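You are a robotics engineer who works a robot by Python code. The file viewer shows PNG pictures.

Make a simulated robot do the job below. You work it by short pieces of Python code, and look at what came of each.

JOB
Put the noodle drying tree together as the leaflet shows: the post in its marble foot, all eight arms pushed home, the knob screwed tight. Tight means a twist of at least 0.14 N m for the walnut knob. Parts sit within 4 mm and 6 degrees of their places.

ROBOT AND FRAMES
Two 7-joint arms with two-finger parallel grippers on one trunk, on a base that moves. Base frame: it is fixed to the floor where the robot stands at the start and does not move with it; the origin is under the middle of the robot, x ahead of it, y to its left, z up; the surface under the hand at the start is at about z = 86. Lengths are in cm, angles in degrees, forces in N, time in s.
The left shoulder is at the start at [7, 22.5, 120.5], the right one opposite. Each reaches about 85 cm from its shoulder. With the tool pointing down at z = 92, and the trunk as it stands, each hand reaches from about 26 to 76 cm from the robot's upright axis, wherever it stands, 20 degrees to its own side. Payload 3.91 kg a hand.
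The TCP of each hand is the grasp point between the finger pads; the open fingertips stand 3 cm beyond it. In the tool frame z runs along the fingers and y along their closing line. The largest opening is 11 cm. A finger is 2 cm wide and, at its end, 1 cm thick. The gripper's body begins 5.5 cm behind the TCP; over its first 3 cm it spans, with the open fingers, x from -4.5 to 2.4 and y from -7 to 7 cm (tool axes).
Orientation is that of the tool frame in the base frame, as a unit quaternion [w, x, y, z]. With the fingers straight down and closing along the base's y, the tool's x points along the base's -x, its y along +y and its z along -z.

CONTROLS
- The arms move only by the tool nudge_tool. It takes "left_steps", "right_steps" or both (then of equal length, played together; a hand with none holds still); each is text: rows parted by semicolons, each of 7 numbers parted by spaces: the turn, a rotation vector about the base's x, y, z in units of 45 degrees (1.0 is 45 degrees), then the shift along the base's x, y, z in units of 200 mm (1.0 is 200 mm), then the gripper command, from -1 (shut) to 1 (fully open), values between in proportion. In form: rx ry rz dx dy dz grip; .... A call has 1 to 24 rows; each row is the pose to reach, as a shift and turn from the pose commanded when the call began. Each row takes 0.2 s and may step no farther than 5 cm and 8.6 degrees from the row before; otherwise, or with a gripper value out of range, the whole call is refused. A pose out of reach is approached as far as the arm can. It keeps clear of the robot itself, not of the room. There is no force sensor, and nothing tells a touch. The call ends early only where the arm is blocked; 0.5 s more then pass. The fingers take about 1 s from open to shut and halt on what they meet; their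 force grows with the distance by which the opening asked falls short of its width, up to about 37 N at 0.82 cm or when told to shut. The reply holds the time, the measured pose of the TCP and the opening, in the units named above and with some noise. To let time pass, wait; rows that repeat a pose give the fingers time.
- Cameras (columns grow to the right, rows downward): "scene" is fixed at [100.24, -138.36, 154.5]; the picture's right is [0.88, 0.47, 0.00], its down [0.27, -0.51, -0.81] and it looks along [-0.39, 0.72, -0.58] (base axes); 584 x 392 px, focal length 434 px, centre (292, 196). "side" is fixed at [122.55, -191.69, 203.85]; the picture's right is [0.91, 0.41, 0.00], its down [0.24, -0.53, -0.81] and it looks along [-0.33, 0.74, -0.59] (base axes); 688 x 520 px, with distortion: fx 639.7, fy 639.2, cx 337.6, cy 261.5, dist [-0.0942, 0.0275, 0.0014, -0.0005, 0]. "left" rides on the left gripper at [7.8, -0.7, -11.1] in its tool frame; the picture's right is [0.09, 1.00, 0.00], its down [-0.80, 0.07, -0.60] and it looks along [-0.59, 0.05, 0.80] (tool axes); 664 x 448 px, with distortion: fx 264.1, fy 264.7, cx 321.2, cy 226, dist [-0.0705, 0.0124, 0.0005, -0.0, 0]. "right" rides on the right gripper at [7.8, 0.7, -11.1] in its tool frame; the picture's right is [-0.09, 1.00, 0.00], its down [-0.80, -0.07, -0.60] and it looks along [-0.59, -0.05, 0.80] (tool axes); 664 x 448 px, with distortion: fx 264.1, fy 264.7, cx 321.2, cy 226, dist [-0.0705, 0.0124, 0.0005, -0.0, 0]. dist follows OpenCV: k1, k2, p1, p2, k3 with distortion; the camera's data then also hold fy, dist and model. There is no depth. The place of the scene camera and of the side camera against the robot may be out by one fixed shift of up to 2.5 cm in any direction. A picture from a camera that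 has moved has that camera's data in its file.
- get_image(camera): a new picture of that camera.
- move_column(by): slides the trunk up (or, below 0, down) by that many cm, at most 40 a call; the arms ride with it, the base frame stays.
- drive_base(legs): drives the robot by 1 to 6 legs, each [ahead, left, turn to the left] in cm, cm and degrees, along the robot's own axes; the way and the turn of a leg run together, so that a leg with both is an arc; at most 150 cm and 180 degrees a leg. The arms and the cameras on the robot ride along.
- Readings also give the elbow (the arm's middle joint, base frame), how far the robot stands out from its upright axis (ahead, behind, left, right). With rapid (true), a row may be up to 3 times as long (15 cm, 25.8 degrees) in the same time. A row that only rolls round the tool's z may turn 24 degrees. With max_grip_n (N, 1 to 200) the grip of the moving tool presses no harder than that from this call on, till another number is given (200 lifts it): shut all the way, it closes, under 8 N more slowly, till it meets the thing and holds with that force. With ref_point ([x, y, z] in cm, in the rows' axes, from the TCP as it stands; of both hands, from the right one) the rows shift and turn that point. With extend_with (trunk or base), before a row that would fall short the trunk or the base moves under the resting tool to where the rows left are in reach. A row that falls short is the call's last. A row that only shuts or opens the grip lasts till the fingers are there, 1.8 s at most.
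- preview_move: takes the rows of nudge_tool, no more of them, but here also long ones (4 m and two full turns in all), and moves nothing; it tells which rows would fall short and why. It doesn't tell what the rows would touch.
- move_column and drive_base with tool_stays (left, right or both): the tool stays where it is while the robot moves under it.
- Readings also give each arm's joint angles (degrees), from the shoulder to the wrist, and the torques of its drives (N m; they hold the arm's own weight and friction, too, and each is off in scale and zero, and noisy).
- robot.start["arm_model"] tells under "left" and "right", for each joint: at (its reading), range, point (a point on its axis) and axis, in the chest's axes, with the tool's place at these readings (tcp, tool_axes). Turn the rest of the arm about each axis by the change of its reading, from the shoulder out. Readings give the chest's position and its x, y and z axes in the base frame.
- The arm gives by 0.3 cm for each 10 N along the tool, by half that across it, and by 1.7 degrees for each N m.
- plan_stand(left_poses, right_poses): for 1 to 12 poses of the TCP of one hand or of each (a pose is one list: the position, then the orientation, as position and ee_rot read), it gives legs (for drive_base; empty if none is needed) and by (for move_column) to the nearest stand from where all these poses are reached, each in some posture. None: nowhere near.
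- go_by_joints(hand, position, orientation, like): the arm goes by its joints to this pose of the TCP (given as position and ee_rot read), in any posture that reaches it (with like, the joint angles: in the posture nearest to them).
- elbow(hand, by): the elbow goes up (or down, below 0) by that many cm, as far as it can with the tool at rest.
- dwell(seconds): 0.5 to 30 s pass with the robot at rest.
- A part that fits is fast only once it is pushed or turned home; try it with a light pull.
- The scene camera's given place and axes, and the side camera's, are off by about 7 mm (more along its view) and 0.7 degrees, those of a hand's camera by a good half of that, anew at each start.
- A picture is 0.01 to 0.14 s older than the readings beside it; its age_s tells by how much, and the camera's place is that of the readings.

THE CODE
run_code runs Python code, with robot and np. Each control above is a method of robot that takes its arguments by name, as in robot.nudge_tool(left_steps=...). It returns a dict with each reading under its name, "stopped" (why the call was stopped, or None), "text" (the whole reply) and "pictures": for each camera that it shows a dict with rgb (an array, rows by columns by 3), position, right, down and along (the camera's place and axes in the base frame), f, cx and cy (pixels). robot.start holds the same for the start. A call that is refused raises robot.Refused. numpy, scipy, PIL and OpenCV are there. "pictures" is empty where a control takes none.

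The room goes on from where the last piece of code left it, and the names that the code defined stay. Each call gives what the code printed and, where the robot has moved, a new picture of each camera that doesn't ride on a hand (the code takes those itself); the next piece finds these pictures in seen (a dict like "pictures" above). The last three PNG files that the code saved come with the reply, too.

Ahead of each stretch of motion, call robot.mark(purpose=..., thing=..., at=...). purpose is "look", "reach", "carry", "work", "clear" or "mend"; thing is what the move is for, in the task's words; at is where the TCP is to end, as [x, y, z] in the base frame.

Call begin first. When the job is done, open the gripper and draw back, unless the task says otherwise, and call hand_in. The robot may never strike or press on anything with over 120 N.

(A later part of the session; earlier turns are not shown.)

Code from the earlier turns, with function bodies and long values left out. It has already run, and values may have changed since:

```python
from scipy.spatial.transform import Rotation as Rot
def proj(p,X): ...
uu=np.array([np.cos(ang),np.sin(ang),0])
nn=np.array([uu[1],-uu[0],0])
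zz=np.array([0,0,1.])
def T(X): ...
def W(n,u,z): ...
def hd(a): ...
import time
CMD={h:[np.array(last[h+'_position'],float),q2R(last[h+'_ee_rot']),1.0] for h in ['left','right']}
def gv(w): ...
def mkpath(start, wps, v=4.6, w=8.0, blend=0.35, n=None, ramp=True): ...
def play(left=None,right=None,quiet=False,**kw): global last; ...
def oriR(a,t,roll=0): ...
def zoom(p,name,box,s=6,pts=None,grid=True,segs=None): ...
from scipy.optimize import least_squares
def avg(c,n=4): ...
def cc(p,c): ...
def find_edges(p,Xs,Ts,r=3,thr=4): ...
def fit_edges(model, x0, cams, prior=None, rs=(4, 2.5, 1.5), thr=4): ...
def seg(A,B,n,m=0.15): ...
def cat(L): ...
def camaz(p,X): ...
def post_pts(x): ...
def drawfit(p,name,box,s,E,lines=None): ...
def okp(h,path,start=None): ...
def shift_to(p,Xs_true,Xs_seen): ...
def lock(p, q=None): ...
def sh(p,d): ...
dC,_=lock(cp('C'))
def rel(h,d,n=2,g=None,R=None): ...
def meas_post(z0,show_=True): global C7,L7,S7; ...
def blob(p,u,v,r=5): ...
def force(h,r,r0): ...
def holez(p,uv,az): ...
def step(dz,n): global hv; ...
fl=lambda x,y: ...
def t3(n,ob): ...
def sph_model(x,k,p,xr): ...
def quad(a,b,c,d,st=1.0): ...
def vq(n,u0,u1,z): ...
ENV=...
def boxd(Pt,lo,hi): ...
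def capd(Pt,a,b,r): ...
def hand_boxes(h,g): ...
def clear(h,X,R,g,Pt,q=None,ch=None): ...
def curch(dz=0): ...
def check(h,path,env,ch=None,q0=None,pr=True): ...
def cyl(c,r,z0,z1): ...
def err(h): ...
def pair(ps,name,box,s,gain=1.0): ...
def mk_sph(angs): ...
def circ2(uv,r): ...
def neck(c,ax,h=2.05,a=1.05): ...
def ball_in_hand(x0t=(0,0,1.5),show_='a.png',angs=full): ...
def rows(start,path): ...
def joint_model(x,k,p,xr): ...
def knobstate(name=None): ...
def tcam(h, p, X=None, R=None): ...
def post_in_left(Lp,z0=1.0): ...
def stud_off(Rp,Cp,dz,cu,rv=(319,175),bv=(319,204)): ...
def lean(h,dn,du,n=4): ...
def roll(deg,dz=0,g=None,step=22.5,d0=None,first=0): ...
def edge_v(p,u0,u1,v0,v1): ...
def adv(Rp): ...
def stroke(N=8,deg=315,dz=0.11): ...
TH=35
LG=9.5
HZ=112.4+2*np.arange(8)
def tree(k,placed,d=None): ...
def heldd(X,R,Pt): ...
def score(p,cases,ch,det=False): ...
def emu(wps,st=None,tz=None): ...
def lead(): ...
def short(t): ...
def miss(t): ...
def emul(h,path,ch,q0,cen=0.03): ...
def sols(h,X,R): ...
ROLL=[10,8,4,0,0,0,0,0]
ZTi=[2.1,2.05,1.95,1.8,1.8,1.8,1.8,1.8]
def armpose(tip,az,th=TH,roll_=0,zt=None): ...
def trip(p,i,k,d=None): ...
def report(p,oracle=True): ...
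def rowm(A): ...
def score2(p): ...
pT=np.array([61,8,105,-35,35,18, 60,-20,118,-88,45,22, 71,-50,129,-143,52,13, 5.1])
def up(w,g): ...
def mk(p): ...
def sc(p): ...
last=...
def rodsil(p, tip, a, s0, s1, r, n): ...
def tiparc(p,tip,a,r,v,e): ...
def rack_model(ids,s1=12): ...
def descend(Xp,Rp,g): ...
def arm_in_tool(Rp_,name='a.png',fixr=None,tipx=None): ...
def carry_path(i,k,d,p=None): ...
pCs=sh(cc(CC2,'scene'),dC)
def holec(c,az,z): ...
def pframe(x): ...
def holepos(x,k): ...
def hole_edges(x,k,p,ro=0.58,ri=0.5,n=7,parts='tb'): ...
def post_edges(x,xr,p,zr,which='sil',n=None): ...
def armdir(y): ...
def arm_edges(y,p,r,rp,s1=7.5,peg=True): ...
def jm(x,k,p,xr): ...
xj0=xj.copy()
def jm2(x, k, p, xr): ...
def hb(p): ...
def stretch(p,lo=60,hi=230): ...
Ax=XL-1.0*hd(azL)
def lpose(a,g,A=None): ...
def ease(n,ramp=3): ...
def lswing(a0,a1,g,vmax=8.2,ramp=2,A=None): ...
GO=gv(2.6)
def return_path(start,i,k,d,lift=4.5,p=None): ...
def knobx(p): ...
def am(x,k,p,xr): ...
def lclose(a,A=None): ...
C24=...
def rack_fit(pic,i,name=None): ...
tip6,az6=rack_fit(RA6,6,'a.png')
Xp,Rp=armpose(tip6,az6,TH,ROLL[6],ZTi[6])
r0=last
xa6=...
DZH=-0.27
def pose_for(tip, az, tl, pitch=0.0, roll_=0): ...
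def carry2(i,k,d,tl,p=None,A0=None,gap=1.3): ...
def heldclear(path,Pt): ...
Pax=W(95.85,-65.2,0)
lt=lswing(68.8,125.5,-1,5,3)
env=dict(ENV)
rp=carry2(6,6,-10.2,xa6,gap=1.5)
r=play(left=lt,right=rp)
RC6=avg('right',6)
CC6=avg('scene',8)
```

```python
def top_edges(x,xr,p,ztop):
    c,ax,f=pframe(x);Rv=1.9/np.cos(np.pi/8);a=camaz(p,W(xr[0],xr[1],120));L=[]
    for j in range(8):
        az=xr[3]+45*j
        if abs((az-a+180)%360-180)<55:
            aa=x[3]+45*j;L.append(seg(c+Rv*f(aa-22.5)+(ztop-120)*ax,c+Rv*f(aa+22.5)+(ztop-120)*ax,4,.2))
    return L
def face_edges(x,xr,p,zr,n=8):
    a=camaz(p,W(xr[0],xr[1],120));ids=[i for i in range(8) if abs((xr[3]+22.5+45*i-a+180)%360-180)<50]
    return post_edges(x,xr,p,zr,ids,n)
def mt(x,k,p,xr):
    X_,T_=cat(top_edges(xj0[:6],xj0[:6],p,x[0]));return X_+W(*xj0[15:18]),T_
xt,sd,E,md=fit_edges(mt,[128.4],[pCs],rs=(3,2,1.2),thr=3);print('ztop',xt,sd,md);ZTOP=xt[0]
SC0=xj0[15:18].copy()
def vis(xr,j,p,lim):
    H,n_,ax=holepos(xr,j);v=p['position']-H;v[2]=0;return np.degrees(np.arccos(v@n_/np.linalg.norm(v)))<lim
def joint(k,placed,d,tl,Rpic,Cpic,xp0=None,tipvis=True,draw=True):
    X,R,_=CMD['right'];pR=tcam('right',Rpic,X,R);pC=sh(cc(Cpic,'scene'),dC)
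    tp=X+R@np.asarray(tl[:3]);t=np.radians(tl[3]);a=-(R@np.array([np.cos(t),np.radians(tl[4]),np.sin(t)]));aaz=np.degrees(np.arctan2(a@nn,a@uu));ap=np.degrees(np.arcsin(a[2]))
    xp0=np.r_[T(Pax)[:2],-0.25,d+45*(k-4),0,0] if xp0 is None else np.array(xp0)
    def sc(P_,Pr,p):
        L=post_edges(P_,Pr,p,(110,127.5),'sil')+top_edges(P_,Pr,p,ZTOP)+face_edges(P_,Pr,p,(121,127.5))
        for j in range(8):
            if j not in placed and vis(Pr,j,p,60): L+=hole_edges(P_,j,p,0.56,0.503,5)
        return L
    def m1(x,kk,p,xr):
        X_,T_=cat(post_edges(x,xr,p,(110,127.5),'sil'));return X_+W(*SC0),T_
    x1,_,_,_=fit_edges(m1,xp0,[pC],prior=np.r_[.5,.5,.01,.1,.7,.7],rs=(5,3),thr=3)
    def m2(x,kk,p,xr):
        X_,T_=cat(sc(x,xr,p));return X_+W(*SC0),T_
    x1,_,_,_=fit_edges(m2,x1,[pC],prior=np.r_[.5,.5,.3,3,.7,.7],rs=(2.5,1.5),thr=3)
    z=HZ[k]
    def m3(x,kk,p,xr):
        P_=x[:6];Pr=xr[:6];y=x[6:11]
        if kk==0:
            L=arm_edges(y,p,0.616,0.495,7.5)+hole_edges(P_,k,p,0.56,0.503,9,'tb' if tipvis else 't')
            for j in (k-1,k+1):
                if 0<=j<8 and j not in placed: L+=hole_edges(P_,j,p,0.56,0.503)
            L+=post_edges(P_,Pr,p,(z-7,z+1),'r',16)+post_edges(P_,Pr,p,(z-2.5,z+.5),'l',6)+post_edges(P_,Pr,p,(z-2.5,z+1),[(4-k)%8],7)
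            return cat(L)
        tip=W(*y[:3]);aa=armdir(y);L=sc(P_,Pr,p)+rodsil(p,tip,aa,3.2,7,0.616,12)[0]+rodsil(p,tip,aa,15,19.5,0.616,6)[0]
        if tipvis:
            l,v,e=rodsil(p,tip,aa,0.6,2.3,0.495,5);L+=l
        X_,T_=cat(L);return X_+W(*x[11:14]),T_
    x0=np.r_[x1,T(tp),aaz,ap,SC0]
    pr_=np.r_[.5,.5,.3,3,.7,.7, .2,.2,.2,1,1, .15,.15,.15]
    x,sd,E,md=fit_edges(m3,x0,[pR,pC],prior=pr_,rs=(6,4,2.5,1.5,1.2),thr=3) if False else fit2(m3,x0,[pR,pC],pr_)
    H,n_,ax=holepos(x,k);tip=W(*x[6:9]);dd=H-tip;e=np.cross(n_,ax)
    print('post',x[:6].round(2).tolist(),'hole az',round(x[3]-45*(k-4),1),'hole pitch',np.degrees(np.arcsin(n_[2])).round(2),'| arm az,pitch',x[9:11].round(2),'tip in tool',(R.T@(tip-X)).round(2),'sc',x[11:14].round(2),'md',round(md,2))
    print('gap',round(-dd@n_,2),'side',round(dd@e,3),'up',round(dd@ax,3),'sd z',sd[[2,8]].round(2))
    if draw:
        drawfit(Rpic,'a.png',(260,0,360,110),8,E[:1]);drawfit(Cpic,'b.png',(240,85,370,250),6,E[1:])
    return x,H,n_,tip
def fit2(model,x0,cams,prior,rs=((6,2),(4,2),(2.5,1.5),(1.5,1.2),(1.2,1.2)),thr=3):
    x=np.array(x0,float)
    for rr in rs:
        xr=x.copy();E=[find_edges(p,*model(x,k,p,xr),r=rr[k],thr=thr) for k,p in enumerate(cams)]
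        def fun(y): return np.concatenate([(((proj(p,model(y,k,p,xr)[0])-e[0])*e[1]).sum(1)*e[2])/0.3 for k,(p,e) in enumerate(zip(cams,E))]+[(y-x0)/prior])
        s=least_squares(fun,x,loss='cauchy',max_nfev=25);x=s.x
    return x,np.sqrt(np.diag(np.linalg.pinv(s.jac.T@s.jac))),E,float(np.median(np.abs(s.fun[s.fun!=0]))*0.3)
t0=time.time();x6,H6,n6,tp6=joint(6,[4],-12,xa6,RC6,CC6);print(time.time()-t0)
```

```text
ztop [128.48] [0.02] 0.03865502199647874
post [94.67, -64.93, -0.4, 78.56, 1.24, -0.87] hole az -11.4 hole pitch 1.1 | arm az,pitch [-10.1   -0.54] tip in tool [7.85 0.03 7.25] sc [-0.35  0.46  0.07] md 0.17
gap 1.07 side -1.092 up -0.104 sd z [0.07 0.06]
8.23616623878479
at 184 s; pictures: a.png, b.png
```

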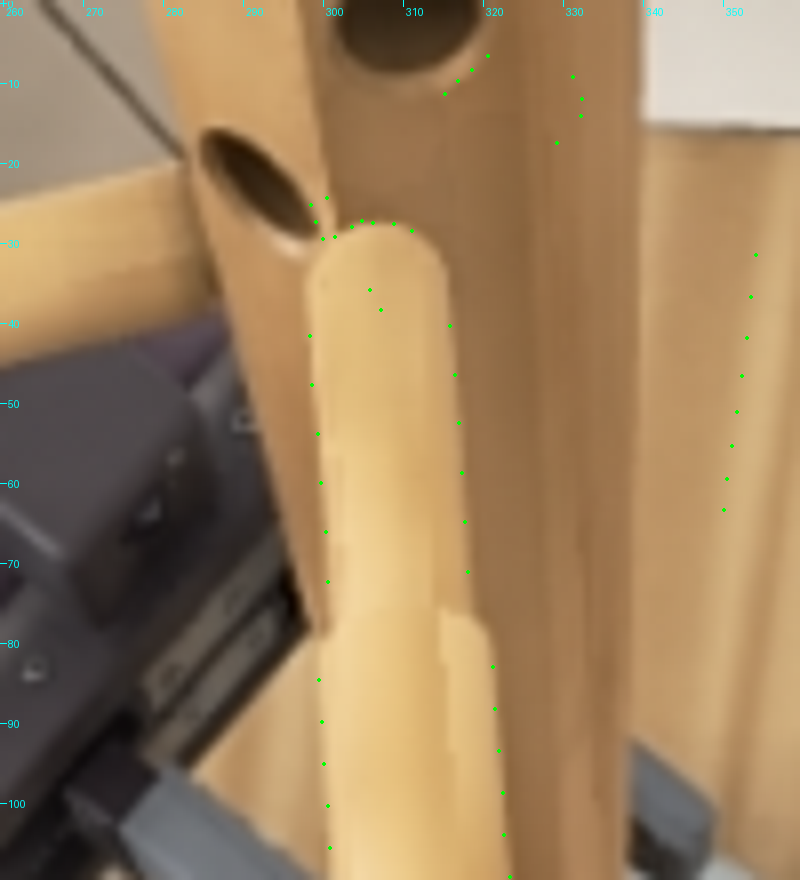

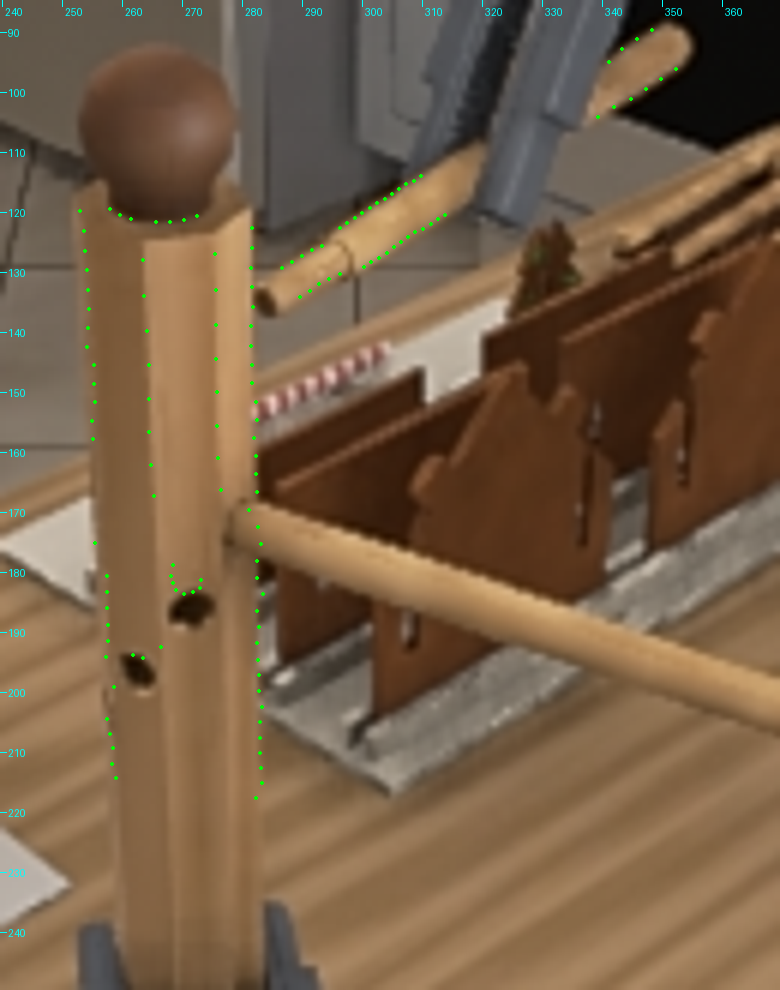

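```python
from scipy.ndimage import label, center_of_mass, minimum_filter
def darkblob(p,uv,r,amin=4):
    im=np.asarray(p['rgb'],float).mean(2);u0,v0=int(round(uv[0])),int(round(uv[1]));R_=int(r*2)
    a,b,c,d=max(0,v0-R_),max(1,v0+R_+1),max(0,u0-R_),u0+R_+1;w=im[a:b,c:d]
    if w.shape[0]<3: return None
    lab,n=label(w<DK);best=None
    for i in range(1,n+1):
        m=lab==i;ar=m.sum()
        if ar<amin or ar>(r*r*2.2): continue
        cy,cx=center_of_mass(m);dd=np.hypot(cx+c-uv[0],cy+a-uv[1]);cut=(a==0 and m[0].any())
        if dd<r and (best is None or dd<best[0]): best=(dd,np.array([cx+c,cy+a]),cut,np.where(m)[0].max()+a)
    return best
DK=62
def mt(x,k,p,xr):
    X_,T_=cat(top_edges(xj0[:6],xj0[:6],p,x[0]));return X_+W(*SC0),T_
print(fit_edges(mt,[128.15],[pCs],rs=(1.2,1.0),thr=2)[0])
DZS=xj0[2]+SC0[2]
def joint(k,placed,d,tl,Rpic,Cpic,xp0=None,tipvis=True,draw=True,o0=None,sz=0.04):
    # post and arm in the scene camera's frame; o = scene frame - hand frame
    X,R,_=CMD['right'];pR=tcam('right',Rpic,X,R);pC=sh(cc(Cpic,'scene'),dC);o0=SC0 if o0 is None else o0
    tp=X+R@np.asarray(tl[:3]);t=np.radians(tl[3]);a=-(R@np.array([np.cos(t),np.radians(tl[4]),np.sin(t)]));aaz=np.degrees(np.arctan2(a@nn,a@uu));ap=np.degrees(np.arcsin(a[2]))
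    init=xp0 is None
    xp0=np.r_[T(Pax)[:2]+SC0[:2],DZS,d+45*(k-4),0,0] if xp0 is None else np.array(xp0)
    x1=xp0.copy()
    if init:
        obs=[]
        for j in range(8):
            if j in placed: continue
            H,n_,ax=holepos(xp0,j)
            if vis(xp0,j,pC,62):
                b=darkblob(pC,proj(pC,H)[0],7)
                if b: obs.append((1,j,b[1],0))
            if abs(j-k)<=1:
                uv=proj(pR,H-W(*o0))[0]
                if uv[1]>-12:
                    b=darkblob(pR,[uv[0],max(uv[1],3)],16,12)
                    if b: obs.append((0,j,np.array([b[1][0],b[3]+.5]) if b[2] else b[1],b[2]))
        def f(x):
            o=[]
            for c,j,uv,cut in obs:
                H,n_,ax=holepos(x,j);Q=H-0.03*n_-(0.5*ax if cut else 0)
                o.append((proj(pC,Q)[0]-uv)/0.5 if c else (proj(pR,Q-W(*o0))[0]-uv)/1.5)
            return np.concatenate(o+[(x-xp0)/np.r_[.7,.7,.03,3,.6,.6]])
        s=least_squares(f,xp0,loss='soft_l1');x1=s.x;print('init',[(c,j) for c,j,_,_ in obs],x1.round(2),np.abs(s.fun[:-6]).max().round(1) if obs else '')
    def sc(P_,Pr,p):
        L=post_edges(P_,Pr,p,(108,127.5),'sil')+face_edges(P_,Pr,p,(121,127.5))
        for j in range(8):
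            if j not in placed and vis(Pr,j,p,60): L+=hole_edges(P_,j,p,0.56,0.503,5)
        return L
    z=HZ[k]
    def m3(x,kk,p,xr):
        P_=x[:6];Pr=xr[:6];y=x[6:11];o=W(*x[11:14])
        if kk==0:
            q=dict(p);q['position']=p['position']+o
            L=hole_edges(P_,k,q,0.56,0.503,9,'tb' if tipvis else 't')
            for j in (k-1,k+1):
                if 0<=j<8 and j not in placed: L+=hole_edges(P_,j,q,0.56,0.503)
            L+=post_edges(P_,Pr,q,(z-6,z+1.5),'r',16)+post_edges(P_,Pr,q,(z-2.5,z+1),'l',6)+post_edges(P_,Pr,q,(z-2,z+1.5),[(4-k)%8],7)
            X_,T_=cat(L);return cat([(X_-o,T_)]+arm_edges(y,p,0.616,0.495,7.5))
        tip=W(*y[:3])+o;aa=armdir(y);L=sc(P_,Pr,p)+rodsil(p,tip,aa,3.2,7,0.616,12)[0]+rodsil(p,tip,aa,15,19.5,0.616,6)[0]
        if tipvis: L+=rodsil(p,tip,aa,0.6,2.3,0.495,5)[0]
        return cat(L)
    x1[2]=DZS;x0=np.r_[x1,T(tp),aaz,ap,o0]
    pr_=np.r_[.5,.5,sz,3,.7,.7, .15,.15,.15,1,1, .12,.12,.12]
    x,sd,E,md=fit2(m3,x0,[pR,pC],pr_,rs=((3,2),(2,1.5),(1.5,1.2),(1.2,1.2)))
    H,n_,ax=holepos(x,k);H=H-W(*x[11:14]);tip=W(*x[6:9]);dd=H-tip;e=np.cross(n_,ax)
    print('post',x[:6].round(2).tolist(),'hole az',round(x[3]-45*(k-4),1),'pitch',np.degrees(np.arcsin(n_[2])).round(2),'| arm az,pitch',x[9:11].round(2),'tip in tool',(R.T@(tip-X)).round(2),'o',x[11:14].round(2),'md',round(md,2))
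    print('gap',round(-dd@n_,2),'side',round(dd@e,3),'up',round(dd@ax,3),'sd z',sd[[2,8,13]].round(2))
    if draw:
        drawfit(Rpic,'a.png',(260,0,360,110),8,E[:1]);drawfit(Cpic,'b.png',(240,85,370,250),6,E[1:])
    return x,H,n_,tip
t0=time.time();x6,H6,n6,tp6=joint(6,[4],-12,xa6,RC6,CC6);print(time.time()-t0)
```

```text
[128.11]
init [(1, 2), (1, 3), (0, 5), (0, 6)] [ 95.56 -65.58  -0.15  77.89   0.05  -0.02] 0.3
post [95.53, -65.64, -0.16, 75.26, 0.12, -0.15] hole az -14.7 pitch 0.18 | arm az,pitch [-10.1   -0.63] tip in tool [7.85 0.03 7.27] o [-0.16 -0.08  0.18] md 0.16
gap 1.78 side -0.51 up -0.056 sd z [0.04 0.05 0.07]
4.003964900970459
at 184 s; pictures: a.png, b.png
```

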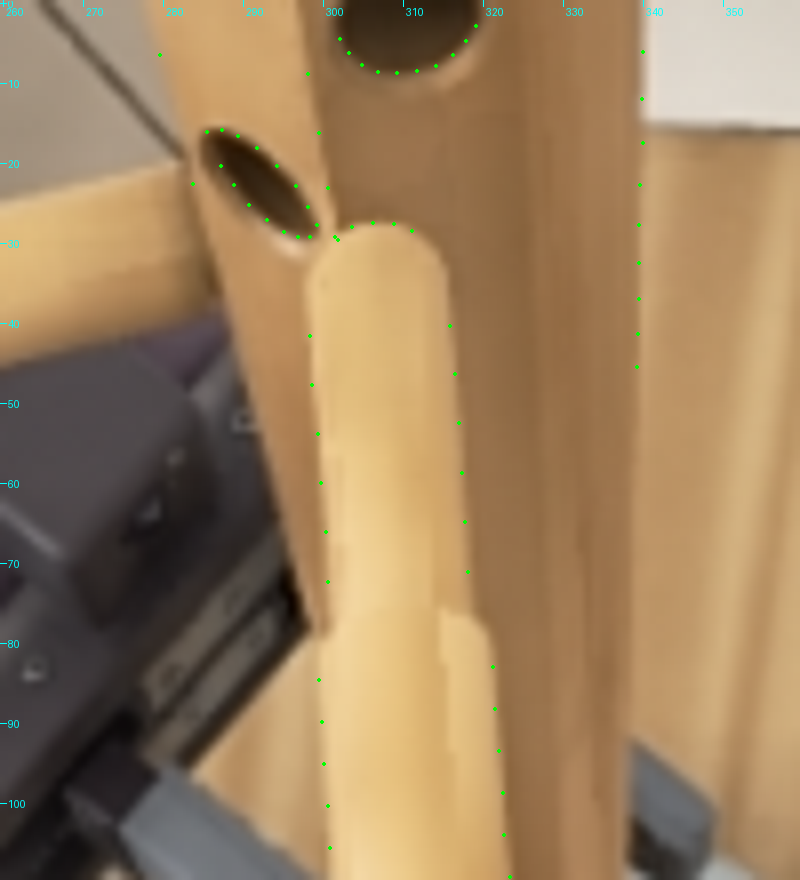

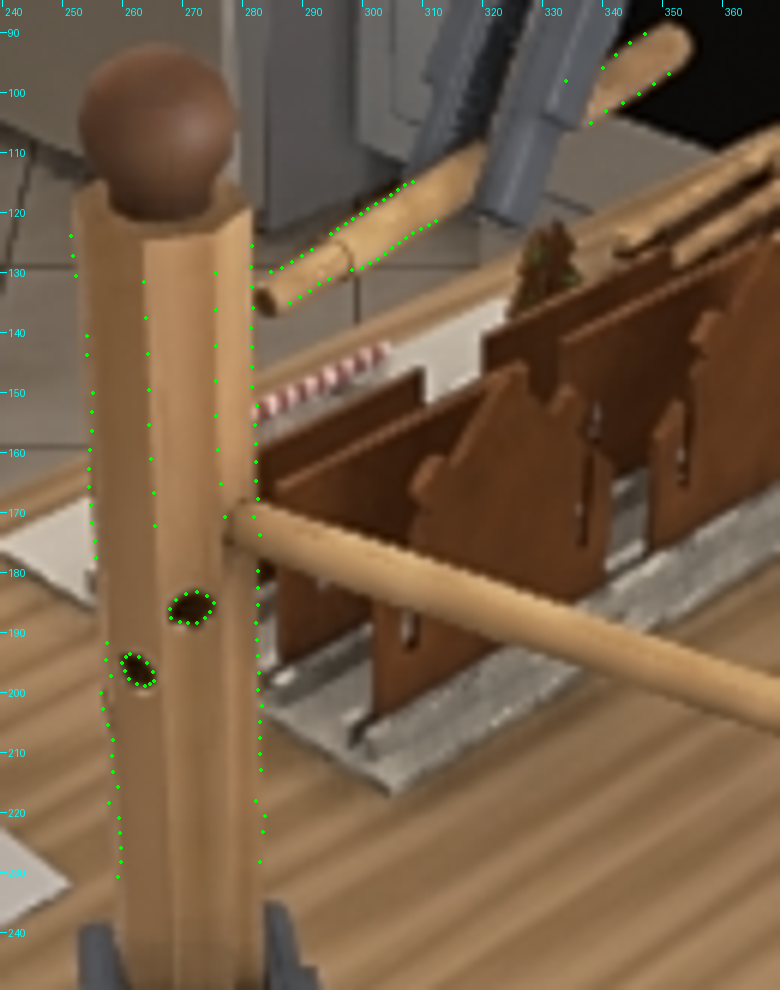

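```python
def placed_fit(x,j,Cpic,Rpic=None,name=None,s1=19.5):
    pC=sh(cc(Cpic,'scene'),dC);H,n_,ax=holepos(x,j);cams=[pC];o=W(*x[11:14])
    if Rpic is not None: q=tcam('right',Rpic,*CMD['right'][:2]);q['position']=q['position']+o;cams.append(q)
    def m(y,k,p,xr):
        a=-(np.cos(np.radians(y[1]))*hd(y[0])+np.sin(np.radians(y[1]))*zz);return cat(rodsil(p,H-1.4*n_+1.4*a,a,4,s1,0.616,20)[0])
    y0=np.r_[x[3]-45*(j-4),np.degrees(np.arcsin(n_[2]))-0.9]
    y,sd,E,md=fit_edges(m,y0,cams,prior=np.r_[4,.3 if Rpic is None else 1],rs=(5,3,1.5),thr=3);print('arm',j,'az,pitch',y.round(2),'post says',y0.round(2),sd.round(2),round(md,2))
    if name: drawfit(Cpic,name,(130,60,420,260),4,E[:1])
    return y
y4=placed_fit(x6,4,CC6,RC6)
def aim(x,H,n_,tip,gap,az=None):
    X,R,_=CMD['right'];tl_=R.T@(tip-X);a=armdir(x[6:11]);b=-n_.copy()
    if az is not None: b=-(hd(az)*np.hypot(*n_[:2])+n_[2]*zz)
    da=np.degrees(np.arctan2(b@nn,b@uu)-np.arctan2(a@nn,a@uu));da=(da+180)%360-180
    Q=Rot.from_rotvec(-np.radians(da)*zz).as_matrix();a1=Q@a;Q=Rot.from_rotvec(np.cross(a1,b)).as_matrix()@Q;Rn=Q@R
    assert np.linalg.norm(Q@a-b)<2e-3,(Q@a,b)
    return H-gap*b-Rn@tl_,Rn,tl_,b
def approach(Xn,Rn,tl_,b,fr=((.55,.25),(.92,.6),(1,.9),(1,1))):
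    X,R,_=CMD['right'];t0_=X+R@tl_;t1=Xn+Rn@tl_;dv=t1-t0_;al=(dv@b)*b;rv=Rot.from_matrix(Rn@R.T).as_rotvec();out=[]
    for f1,f2 in fr:
        Ri=Rot.from_rotvec(rv*f1).as_matrix()@R;out.append((t0_+(dv-al)*f1+al*f2-Ri@tl_,Ri,-1))
    return out
Xn,Rn,tl_,b_=aim(x6,H6,n6,tp6,0.4);pa=approach(Xn,Rn,tl_,b_);print(T(Xn),okp('right',pa+[(Xn+4*b_,Rn,-1)]))
```

```text
arm 4 az,pitch [74.27 -1.79] post says [75.26 -0.97] [0.04 0.04] 0.22
[ 92.43 -53.11 125.67] True
at 184 s; pictures: scene, side
```

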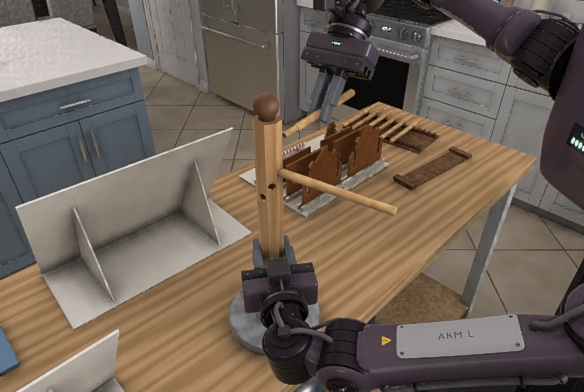

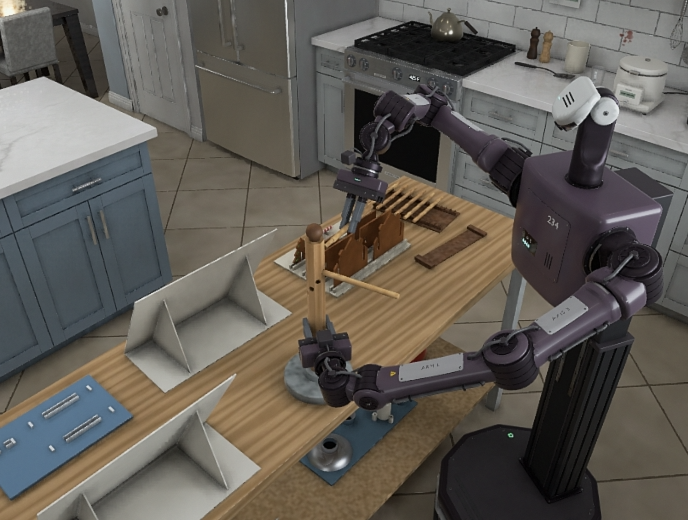

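```python
Xn,Rn,tl_,b_=aim(x6,H6,n6,tp6,0.4,az=-15.0);pa=approach(Xn,Rn,tl_,b_)
robot.mark(purpose='carry',thing='arm',at=Xn.tolist())
r=play(right=pa);rb=r
RD6=avg('right',6);CD6=avg('scene',8)
def tl_of(x):
    X,R,_=CMD['right'];a=R.T@armdir(x[6:11]);return np.r_[R.T@(W(*x[6:9])-X),np.degrees(np.arctan2(a[2],a[0])),np.degrees(a[1])]
tl6=np.r_[tl_,np.degrees(np.arctan2((Rn.T@b_)[2],(Rn.T@b_)[0])),np.degrees((Rn.T@b_)[1])];print(tl6)
x6b,H6b,n6b,tp6b=joint(6,[4],-15,tl6,RD6,CD6,xp0=x6[:6],tipvis=False,o0=x6[11:14])
```

```text
t 185.5 stopped None
  left T [ 96.31 -66.15 104.18] err [-0.28 -0.36  0.1 ] rot err [ 0.07 -0.09  0.77] open 3.86 q [68, 8, -97, 38, 12, 65, 78] elbow [141. -58. 117.]
  right T [ 92.42 -53.1  125.47] err [ 0.04  0.02 -0.2 ] rot err [-0.07 -0.27 -0.12] open 1.08 q [126, 60, -99, 106, -71, 20, -79] elbow [ 84. -11. 138.]
[ 7.85  0.03  7.27 34.34  0.1 ]
post [95.53, -65.65, -0.14, 75.22, -0.02, -0.07] hole az -14.8 pitch 0.06 | arm az,pitch [-14.98   0.34] tip in tool [7.85 0.03 7.23] o [-0.18 -0.08  0.14] md 0.16
gap 0.42 side 0.026 up 0.021 sd z [0.04 0.05 0.06]
at 185 s; pictures: scene, side, a.png, b.png
```

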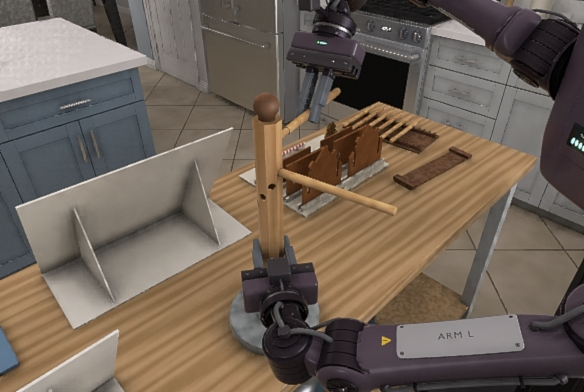

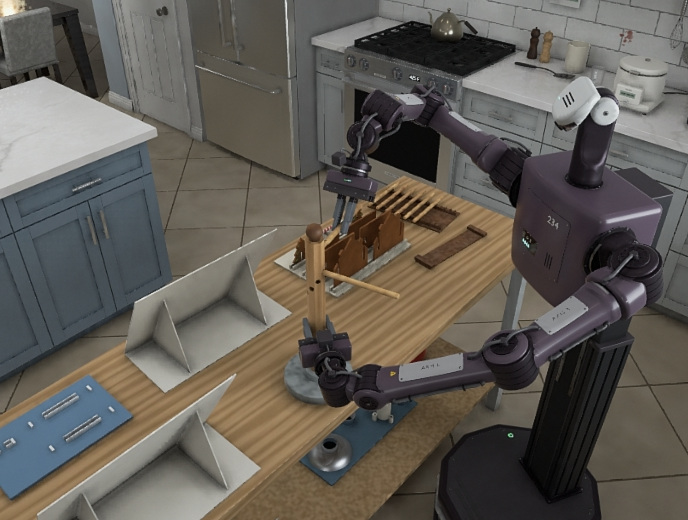

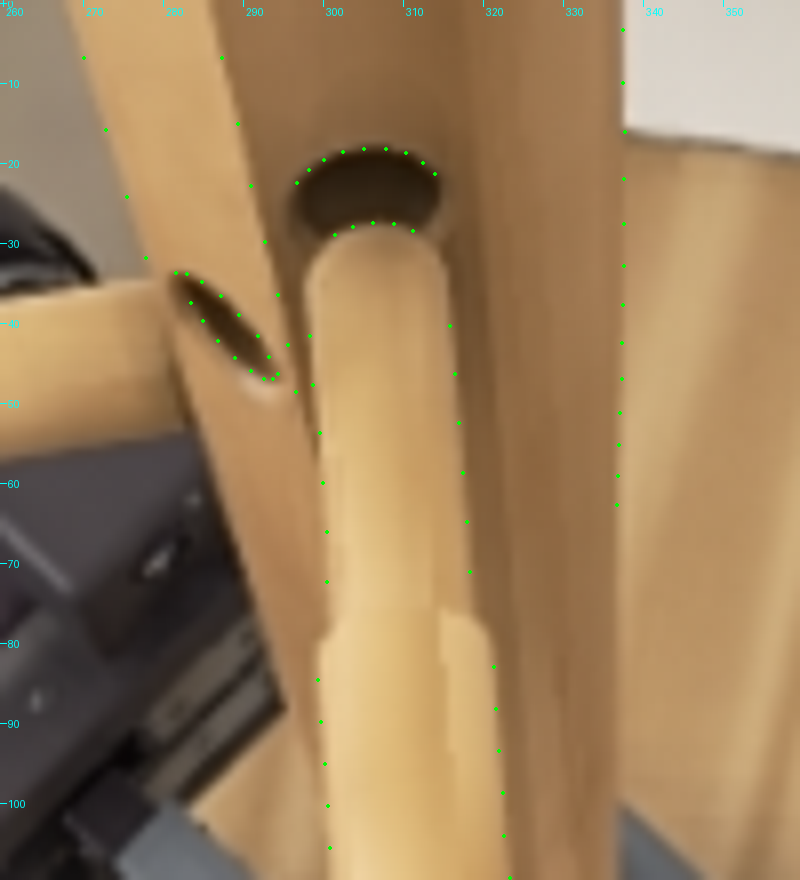

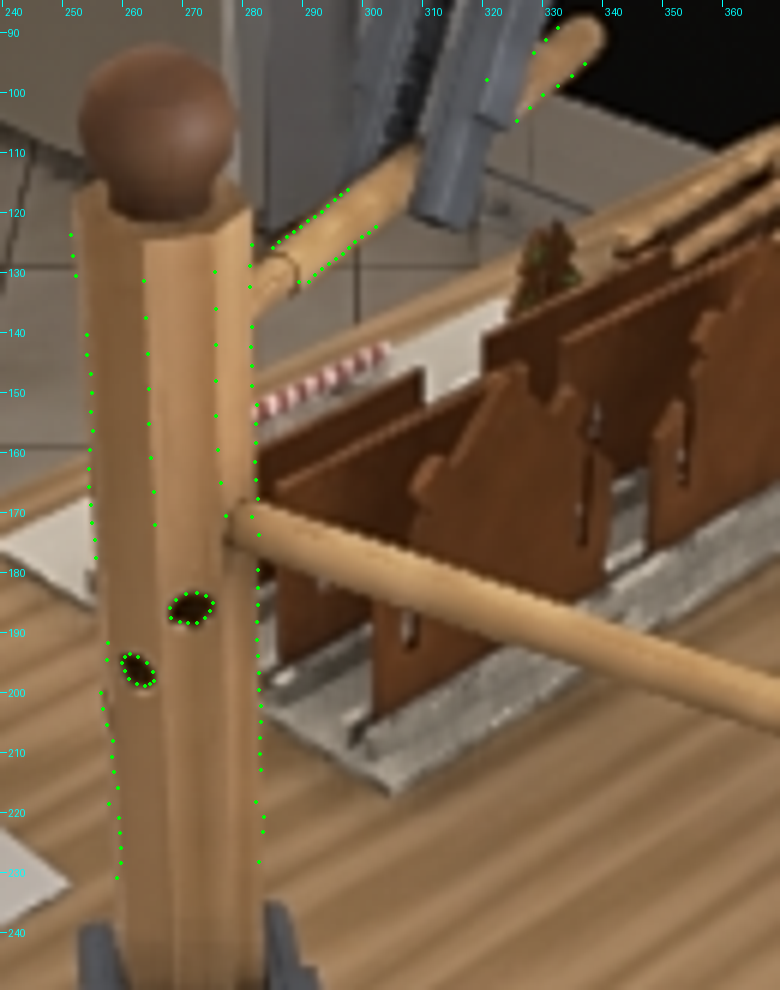

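```python
def knob_uv(Cpic,x):
    pC=sh(cc(Cpic,'scene'),dC);c,ax,f=pframe(x)
    u0,v0=proj(pC,c+10.2*ax)[0];im=np.asarray(Cpic['rgb'],float);a,b=int(v0)-17,int(u0)-18
    w=im[a:a+22,b:b+37];m=np.clip(((w[...,0]-w[...,2])/(w.sum(2)+10)-0.05)/0.08,0,1);yy,xx=np.mgrid[:22,:37]
    return np.array([b+(m*xx).sum()/m.sum(),a+(m*yy).sum()/m.sum()])
def insert(x,H,n_,tip,Cpic,over=0.4):
    X,R,_=CMD['right'];dd=H-tip;gap=-dd@n_;lat=dd+gap*n_;b=-n_;full=gap+2.88+over;k0=knob_uv(Cpic,x);r0=last
    robot.mark(purpose='work',thing='arm',at=(X+lat+full*b).tolist())
    r=play(right=[(X+lat+b*s,R,-1) for s in (gap*0.7,gap+0.3,gap+0.85)],quiet=True)
    C1=avg('scene',3);R1_=avg('right',2);dk=knob_uv(C1,x)-k0;print('entry: knob moved',dk.round(2),'force',force('right',r,r0)[0])
    if abs(dk[0])>0.7: pair([R1_],'a.png',(270,0,350,120),7);return None
    r=play(right=[(X+lat+b*s,R,-1) for s in (gap+1.5,gap+2.2,gap+2.7,gap+2.88+over*0.6,full,full)],quiet=True)
    C2=avg('scene',3);R2_=avg('right',4);print('home: knob moved',(knob_uv(C2,x)-k0).round(2),'force',force('right',r,r0)[0],r['stopped'])
    pair([R1_,R2_],'a.png',(275,10,350,120),8);return R2_,C2
res=insert(x6b,H6b,n6b,tp6b,CD6)
```

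```text
entry: knob moved [ 0.03 -0.01] force [0.3 2.4 0.2]
home: knob moved [-0.39  0.06] force [ 0.8 -5.1 -1. ] None
at 188 s; pictures: scene, side, a.png
```

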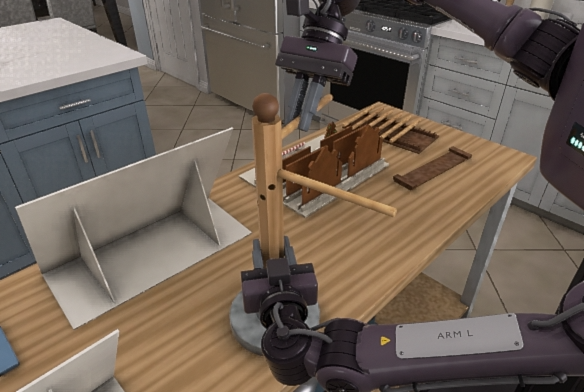

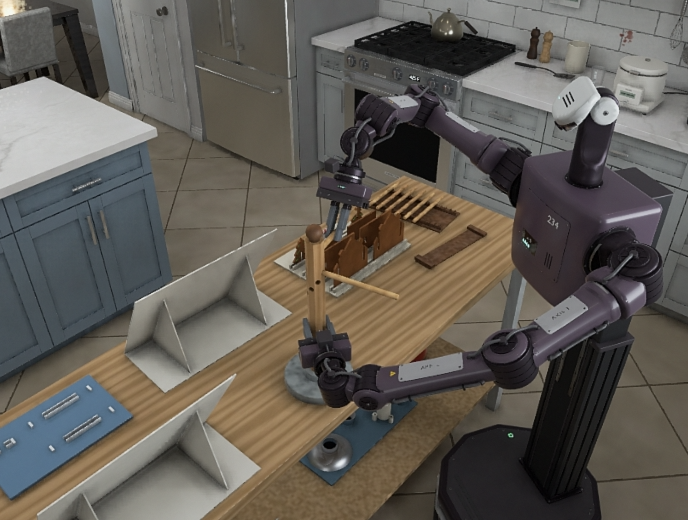

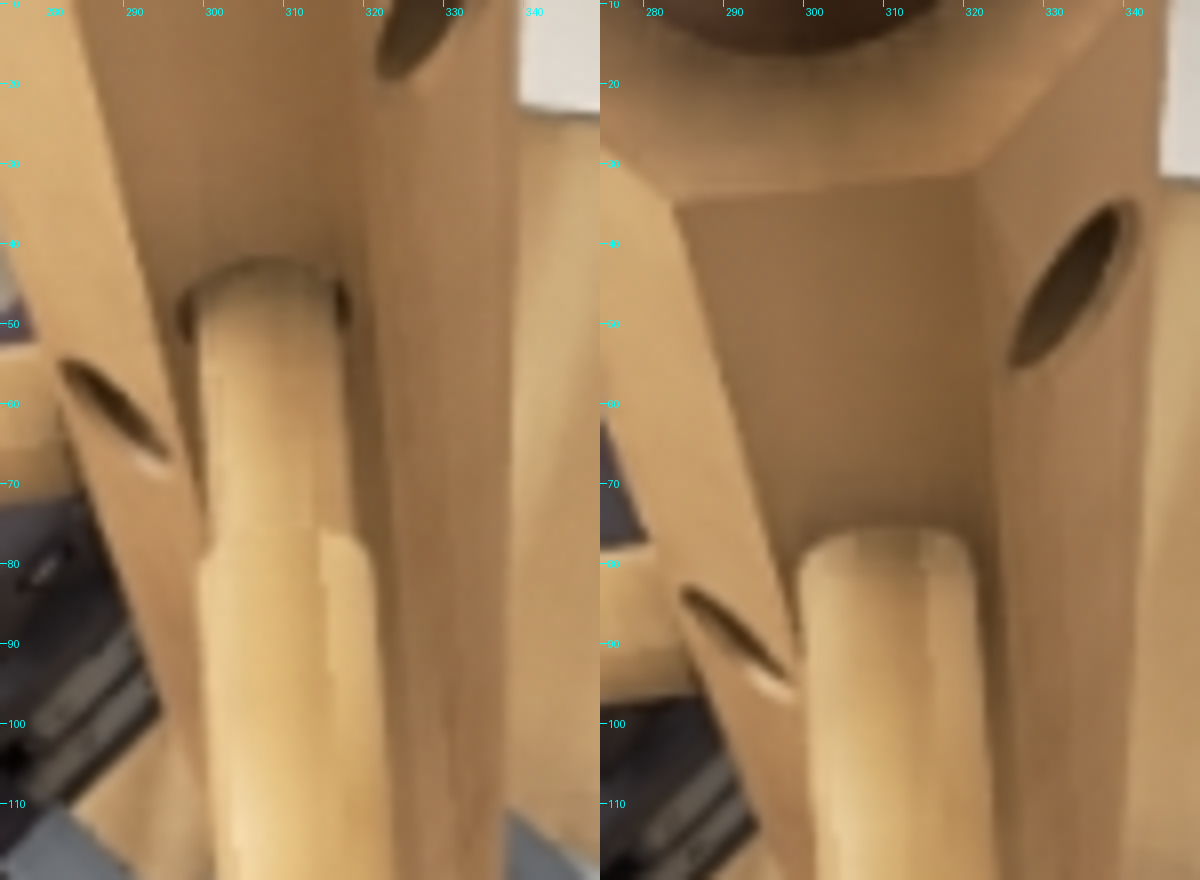

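```python
pC=sh(cc(C24,'scene'),dC)
segs=[proj(pC,np.array([Ax*[1,1,0]+s*hd(43.8)+z*zz for s in (0,30)])) for z in (104.08,108.6,111)]+[proj(pC,np.array([Ax*[1,1,0]+19.3*hd(43.8)+z*zz for z in (100,113)]))]
zoom(C24,'a.png',(255,190,470,310),6,segs=segs)
for k,d in ((0,-14),(2,-14),(3,-14),(5,-14),(7,-14),(1,-14)):
    X,R=pose_for(Pax-1.5*hd(d)+(HZ[k]+DZH)*zz,d+180,xa6);X1,R1=pose_for(Pax+3.4*hd(d)+(HZ[k]+DZH)*zz,d+180,xa6)
    print(k,okp('right',[(X1,R1,-1),(X,R,-1)]))
X,R,g=CMD['right']
rp=[(X-0.7*R[:,2],R,GO)]+return_path([X-0.7*R[:,2],R,GO],5,6,-15)
env=dict(ENV);env['tree']=tree(6,[4],-15);check('right',rp,env);print(okp('right',rp),len(rp))
Ax=Ax*[1,1,0]+103.0*zz
XL,RL,_=CMD['left'];ls=lswing(125.5,30.2,gv(7));m=len(ls)
ls=[(a+zz*(XL[2]-103)*max(0,1-(i+1)/6),b,c) for i,(a,b,c) in enumerate(ls)]
lt=lswing(30.2,126,-1,5,3);print(len(ls),len(lt),okp('left',ls),okp('left',ls+lt));check('left',ls+lt,ENV)
```

```text
0 True
2 True
3 True
5 True
7 True
1 True
right margin -1 {'leaf1': (15.8, 11, 1), 'leaf2': (37.0, 0, 0), 'ginger': (11.7, 25, 2), 'table': (10.0, 29, 0), 'tree': (4.9, 0, 1)} 
True 30
13 22 True True
left margin 18 {'leaf1': (23.5, 12, 1), 'leaf2': (15.6, 34, 4), 'ginger': (24.3, 12, 4), 'table': (6.2, 6, 5)} [[66, 13, -90, 45, -1, 60, 65], [67, 7, -92, 34, -2, 69, 65]]
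at 188 s; pictures: scene, side, a.png
```

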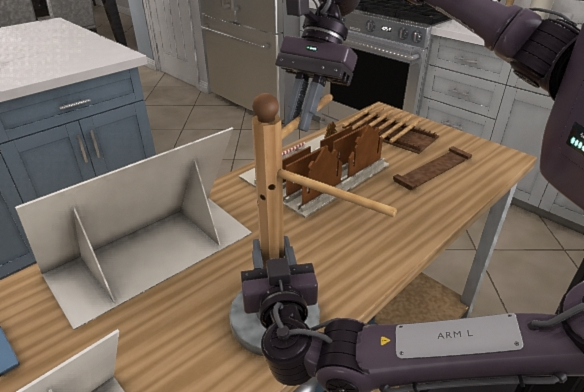

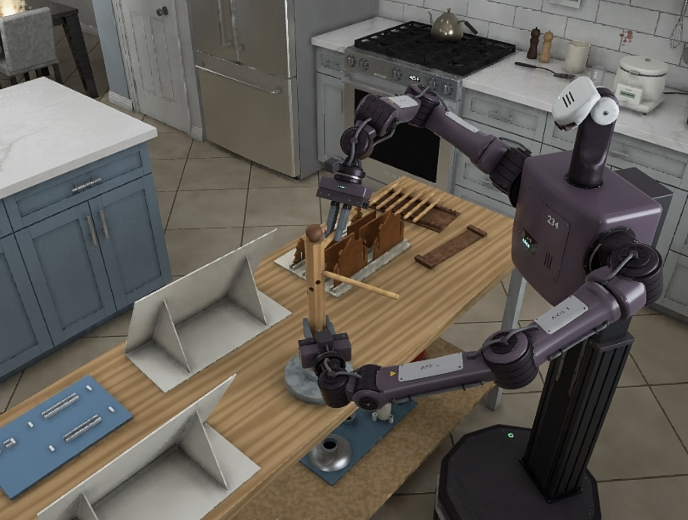

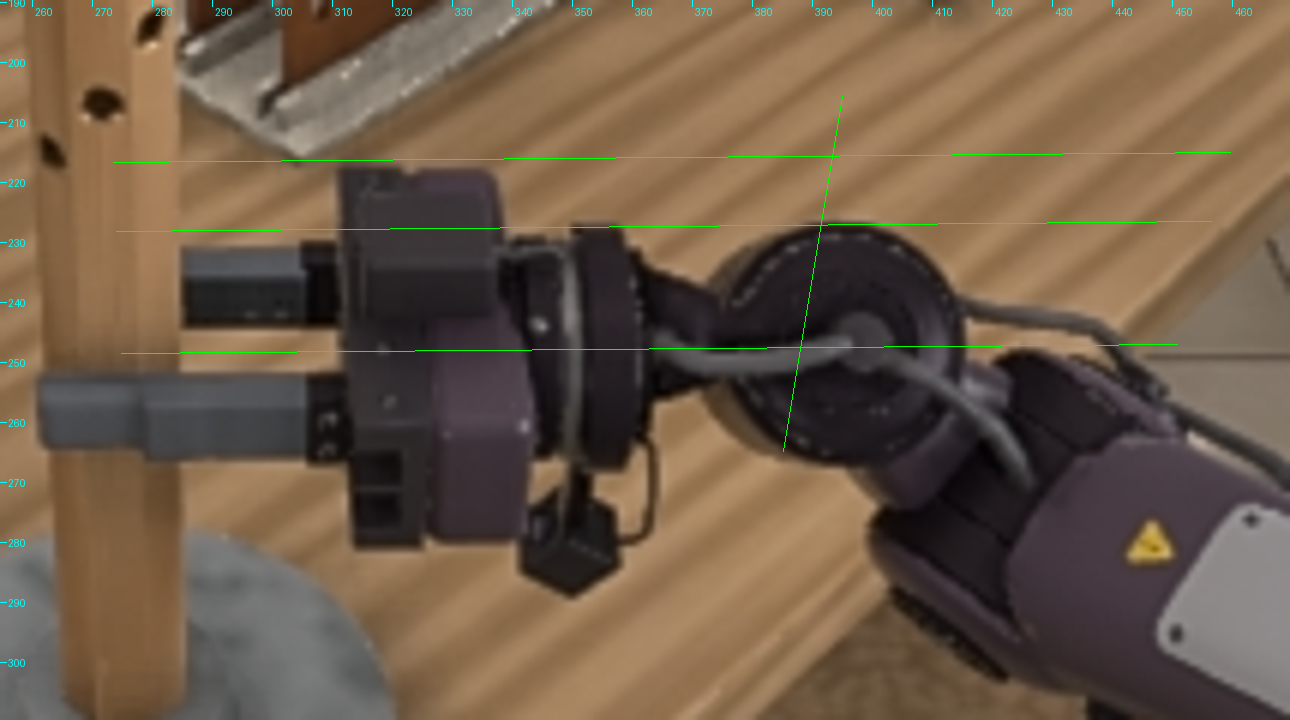

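```python
def release_and_return(i,k,d,aL0,aL1,rp=None):
    X,R,g=CMD['right']
    robot.mark(purpose='clear',thing='arm',at=X.tolist())
    play(right=[(X,R,GO)],quiet=True);Rk=avg('right',3)
    if rp is None: rp=[(X-0.7*R[:,2],R,GO)]+return_path([X-0.7*R[:,2],R,GO],i,k,d)
    XL,RL,_=CMD['left'];ls=lswing(aL0,aL1,gv(7));off=XL-lpose(aL0,0)[0]
    ls=[(a+off*max(0,1-(j+1)/6),b,c) for j,(a,b,c) in enumerate(ls)]
    lp=[(XL,RL,-1)]*3+[(XL,RL,gv(7))]*3+ls+lclose(aL1)
    assert okp('right',rp) and okp('left',lp)
    robot.mark(purpose='reach',thing='arm',at=rp[-1][0].tolist())
    r=play(left=lp,right=rp);return Rk
RK6=release_and_return(5,6,-15,125.5,30.2)
RA5=avg('right',4);L22=avg('left',4);C26=avg('scene',6)
print(post_in_left(L22)[:2]);tip5,az5=rack_fit(RA5,5,'a.png');zoom(RK6,'b.png',(275,10,350,120),6)
```

```text
t 197.4 stopped None
  left T [ 96.26 -64.33 103.  ] err [-0.01  0.02  0.  ] rot err [-0.08 -0.16  0.34] open 3.76 q [49, -4, -96, 63, 70, -46, 34] elbow [137. -51. 109.]
  right T [70.46 15.8  98.88] err [ 0.13 -0.01 -0.16] rot err [0.11 0.3  0.1 ] open 2.6 q [65, 120, -95, 90, -78, -19, 28] elbow [ 95.  12. 134.]
(array([-0.  ,  1.28,  0.  ]), 0.11698564426409121)
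az -6.02 dtip [ 0.1  -0.08  0.1  -0.05] md 0.1
at 197 s; pictures: scene, side, a.png, b.png
```

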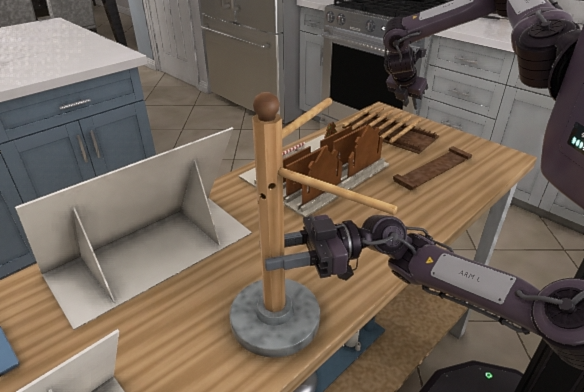

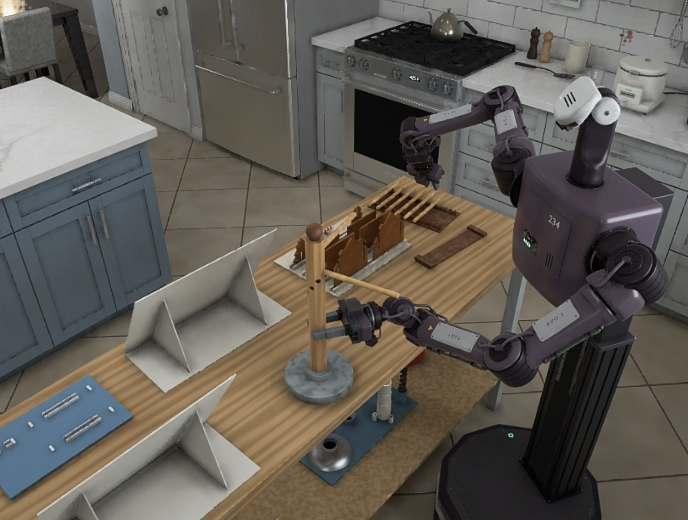

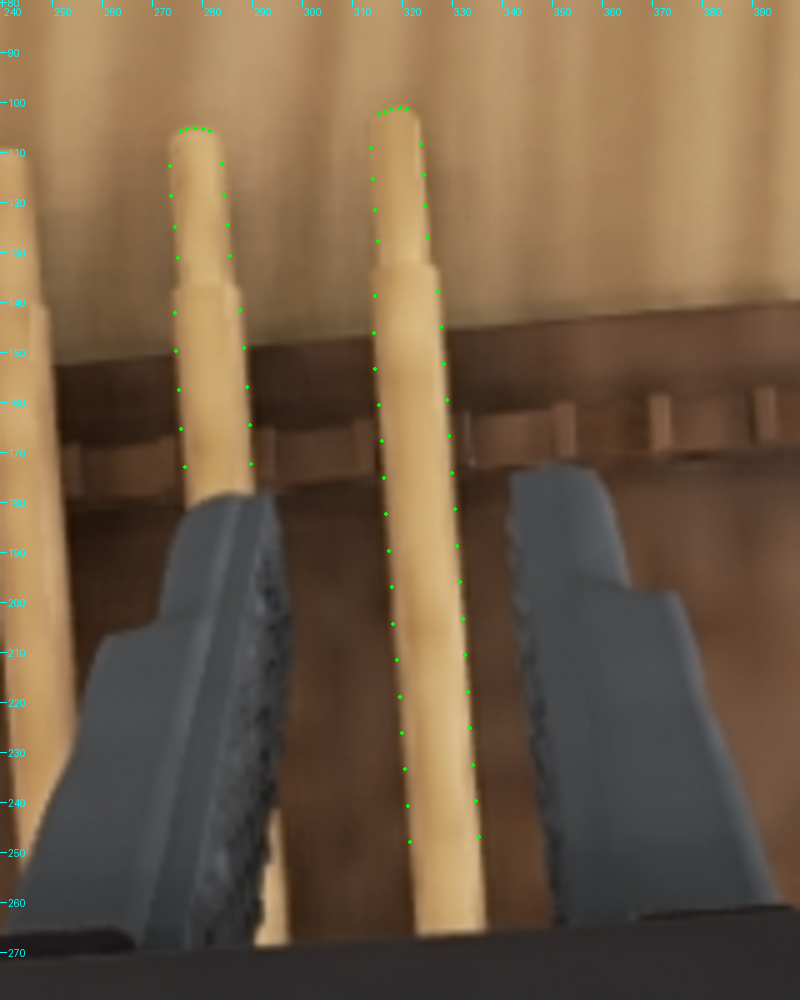

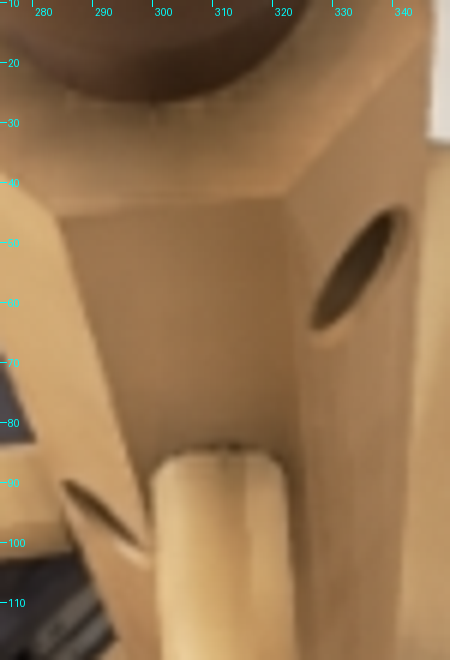

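```python
def pick(i,tip,az):
    Xp,Rp=armpose(tip,az,TH,ROLL[i],ZTi[i]);rp=descend(Xp,Rp,GO);assert okp('right',rp)
    robot.mark(purpose='reach',thing='arm',at=Xp.tolist())
    play(right=rp,quiet=True);r=play(right=[(Xp,Rp,-1)]);Rb=avg('right',4)
    t=np.radians(TH);tx=[LG*np.cos(t),0,ZTi[i]+LG*np.sin(t)]
    return arm_in_tool(Rb,'a.png',fixr=np.array([1,1,.01,.3,2,.03,.03]),tipx=tx)
def lturn(a0,a1,zoff,vmax=6):
    XL,RL,_=CMD['left'];A0=XL-zoff*hd(a0);pth=lswing(a0,a1,-1,vmax,3);out=[]
    for X,R,g in pth:
        a=np.degrees(np.arctan2(-R[:,2]@nn,-R[:,2]@uu));s=(a-a0)/(a1-a0);out.append((A0+(Ax-A0)*s+zoff*hd(a),R,g))
    return out
xa5=pick(5,tip5,az5)
Pax=W(95.75,-65.45,0)
rp=carry2(5,0,-13.8,xa5,gap=1.5);lt=lturn(30.2,126,1.28);print(len(rp),len(lt))
env=dict(ENV);env['tree']=tree(0,[4,6],-14)
check('right',rp,env);print({k:heldclear(rp[3:-4],v) for k,v in env.items()})
print(okp('right',rp),okp('left',lt),T(rp[-1][0]))
print([round(float(heldd(X,R,env['tree'])),1) for X,R,g in rp[-10:]])
```

```text
t 200.1 stopped None
  left T [ 96.25 -64.33 103.  ] err [-0.02  0.02  0.  ] rot err [-0.08 -0.16  0.19] open 3.76 q [49, -4, -96, 64, 70, -46, 33] elbow [137. -50. 109.]
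  right T [70.39 15.78 89.89] err [-0.02  0.05 -0.14] rot err [ 0.14  0.14 -0.27] open 1.1 q [53, 108, -104, 83, -62, -13, 35] elbow [ 90.   9. 133.]
arm in tool [7.777, 0.04, 7.249, 35.042, 0.211, 0.616, 0.45] 0.15
29 18
right margin 16 {'leaf1': (6.9, 20, 0), 'leaf2': (39.3, 28, 0), 'ginger': (8.1, 0, 6), 'table': (1.9, 0, 0), 'tree': (8.7, 28, 5)} [[16, 109, -82, 87, -51, -4, 44], [122, 66, -115, 116, -54, 9, -79]]
{'leaf1': (8.2, 16), 'leaf2': (35.6, 21), 'ginger': (6.0, 1), 'table': (10.9, 0), 'tree': (7.9, 21)}
True True [ 92.47 -51.92 113.61]
[27.5, 24.7, 21.6, 17.5, 12.7, 7.9, 3.8, 2.0, 1.1, 0.9]
at 200 s; pictures: scene, side, a.png
```

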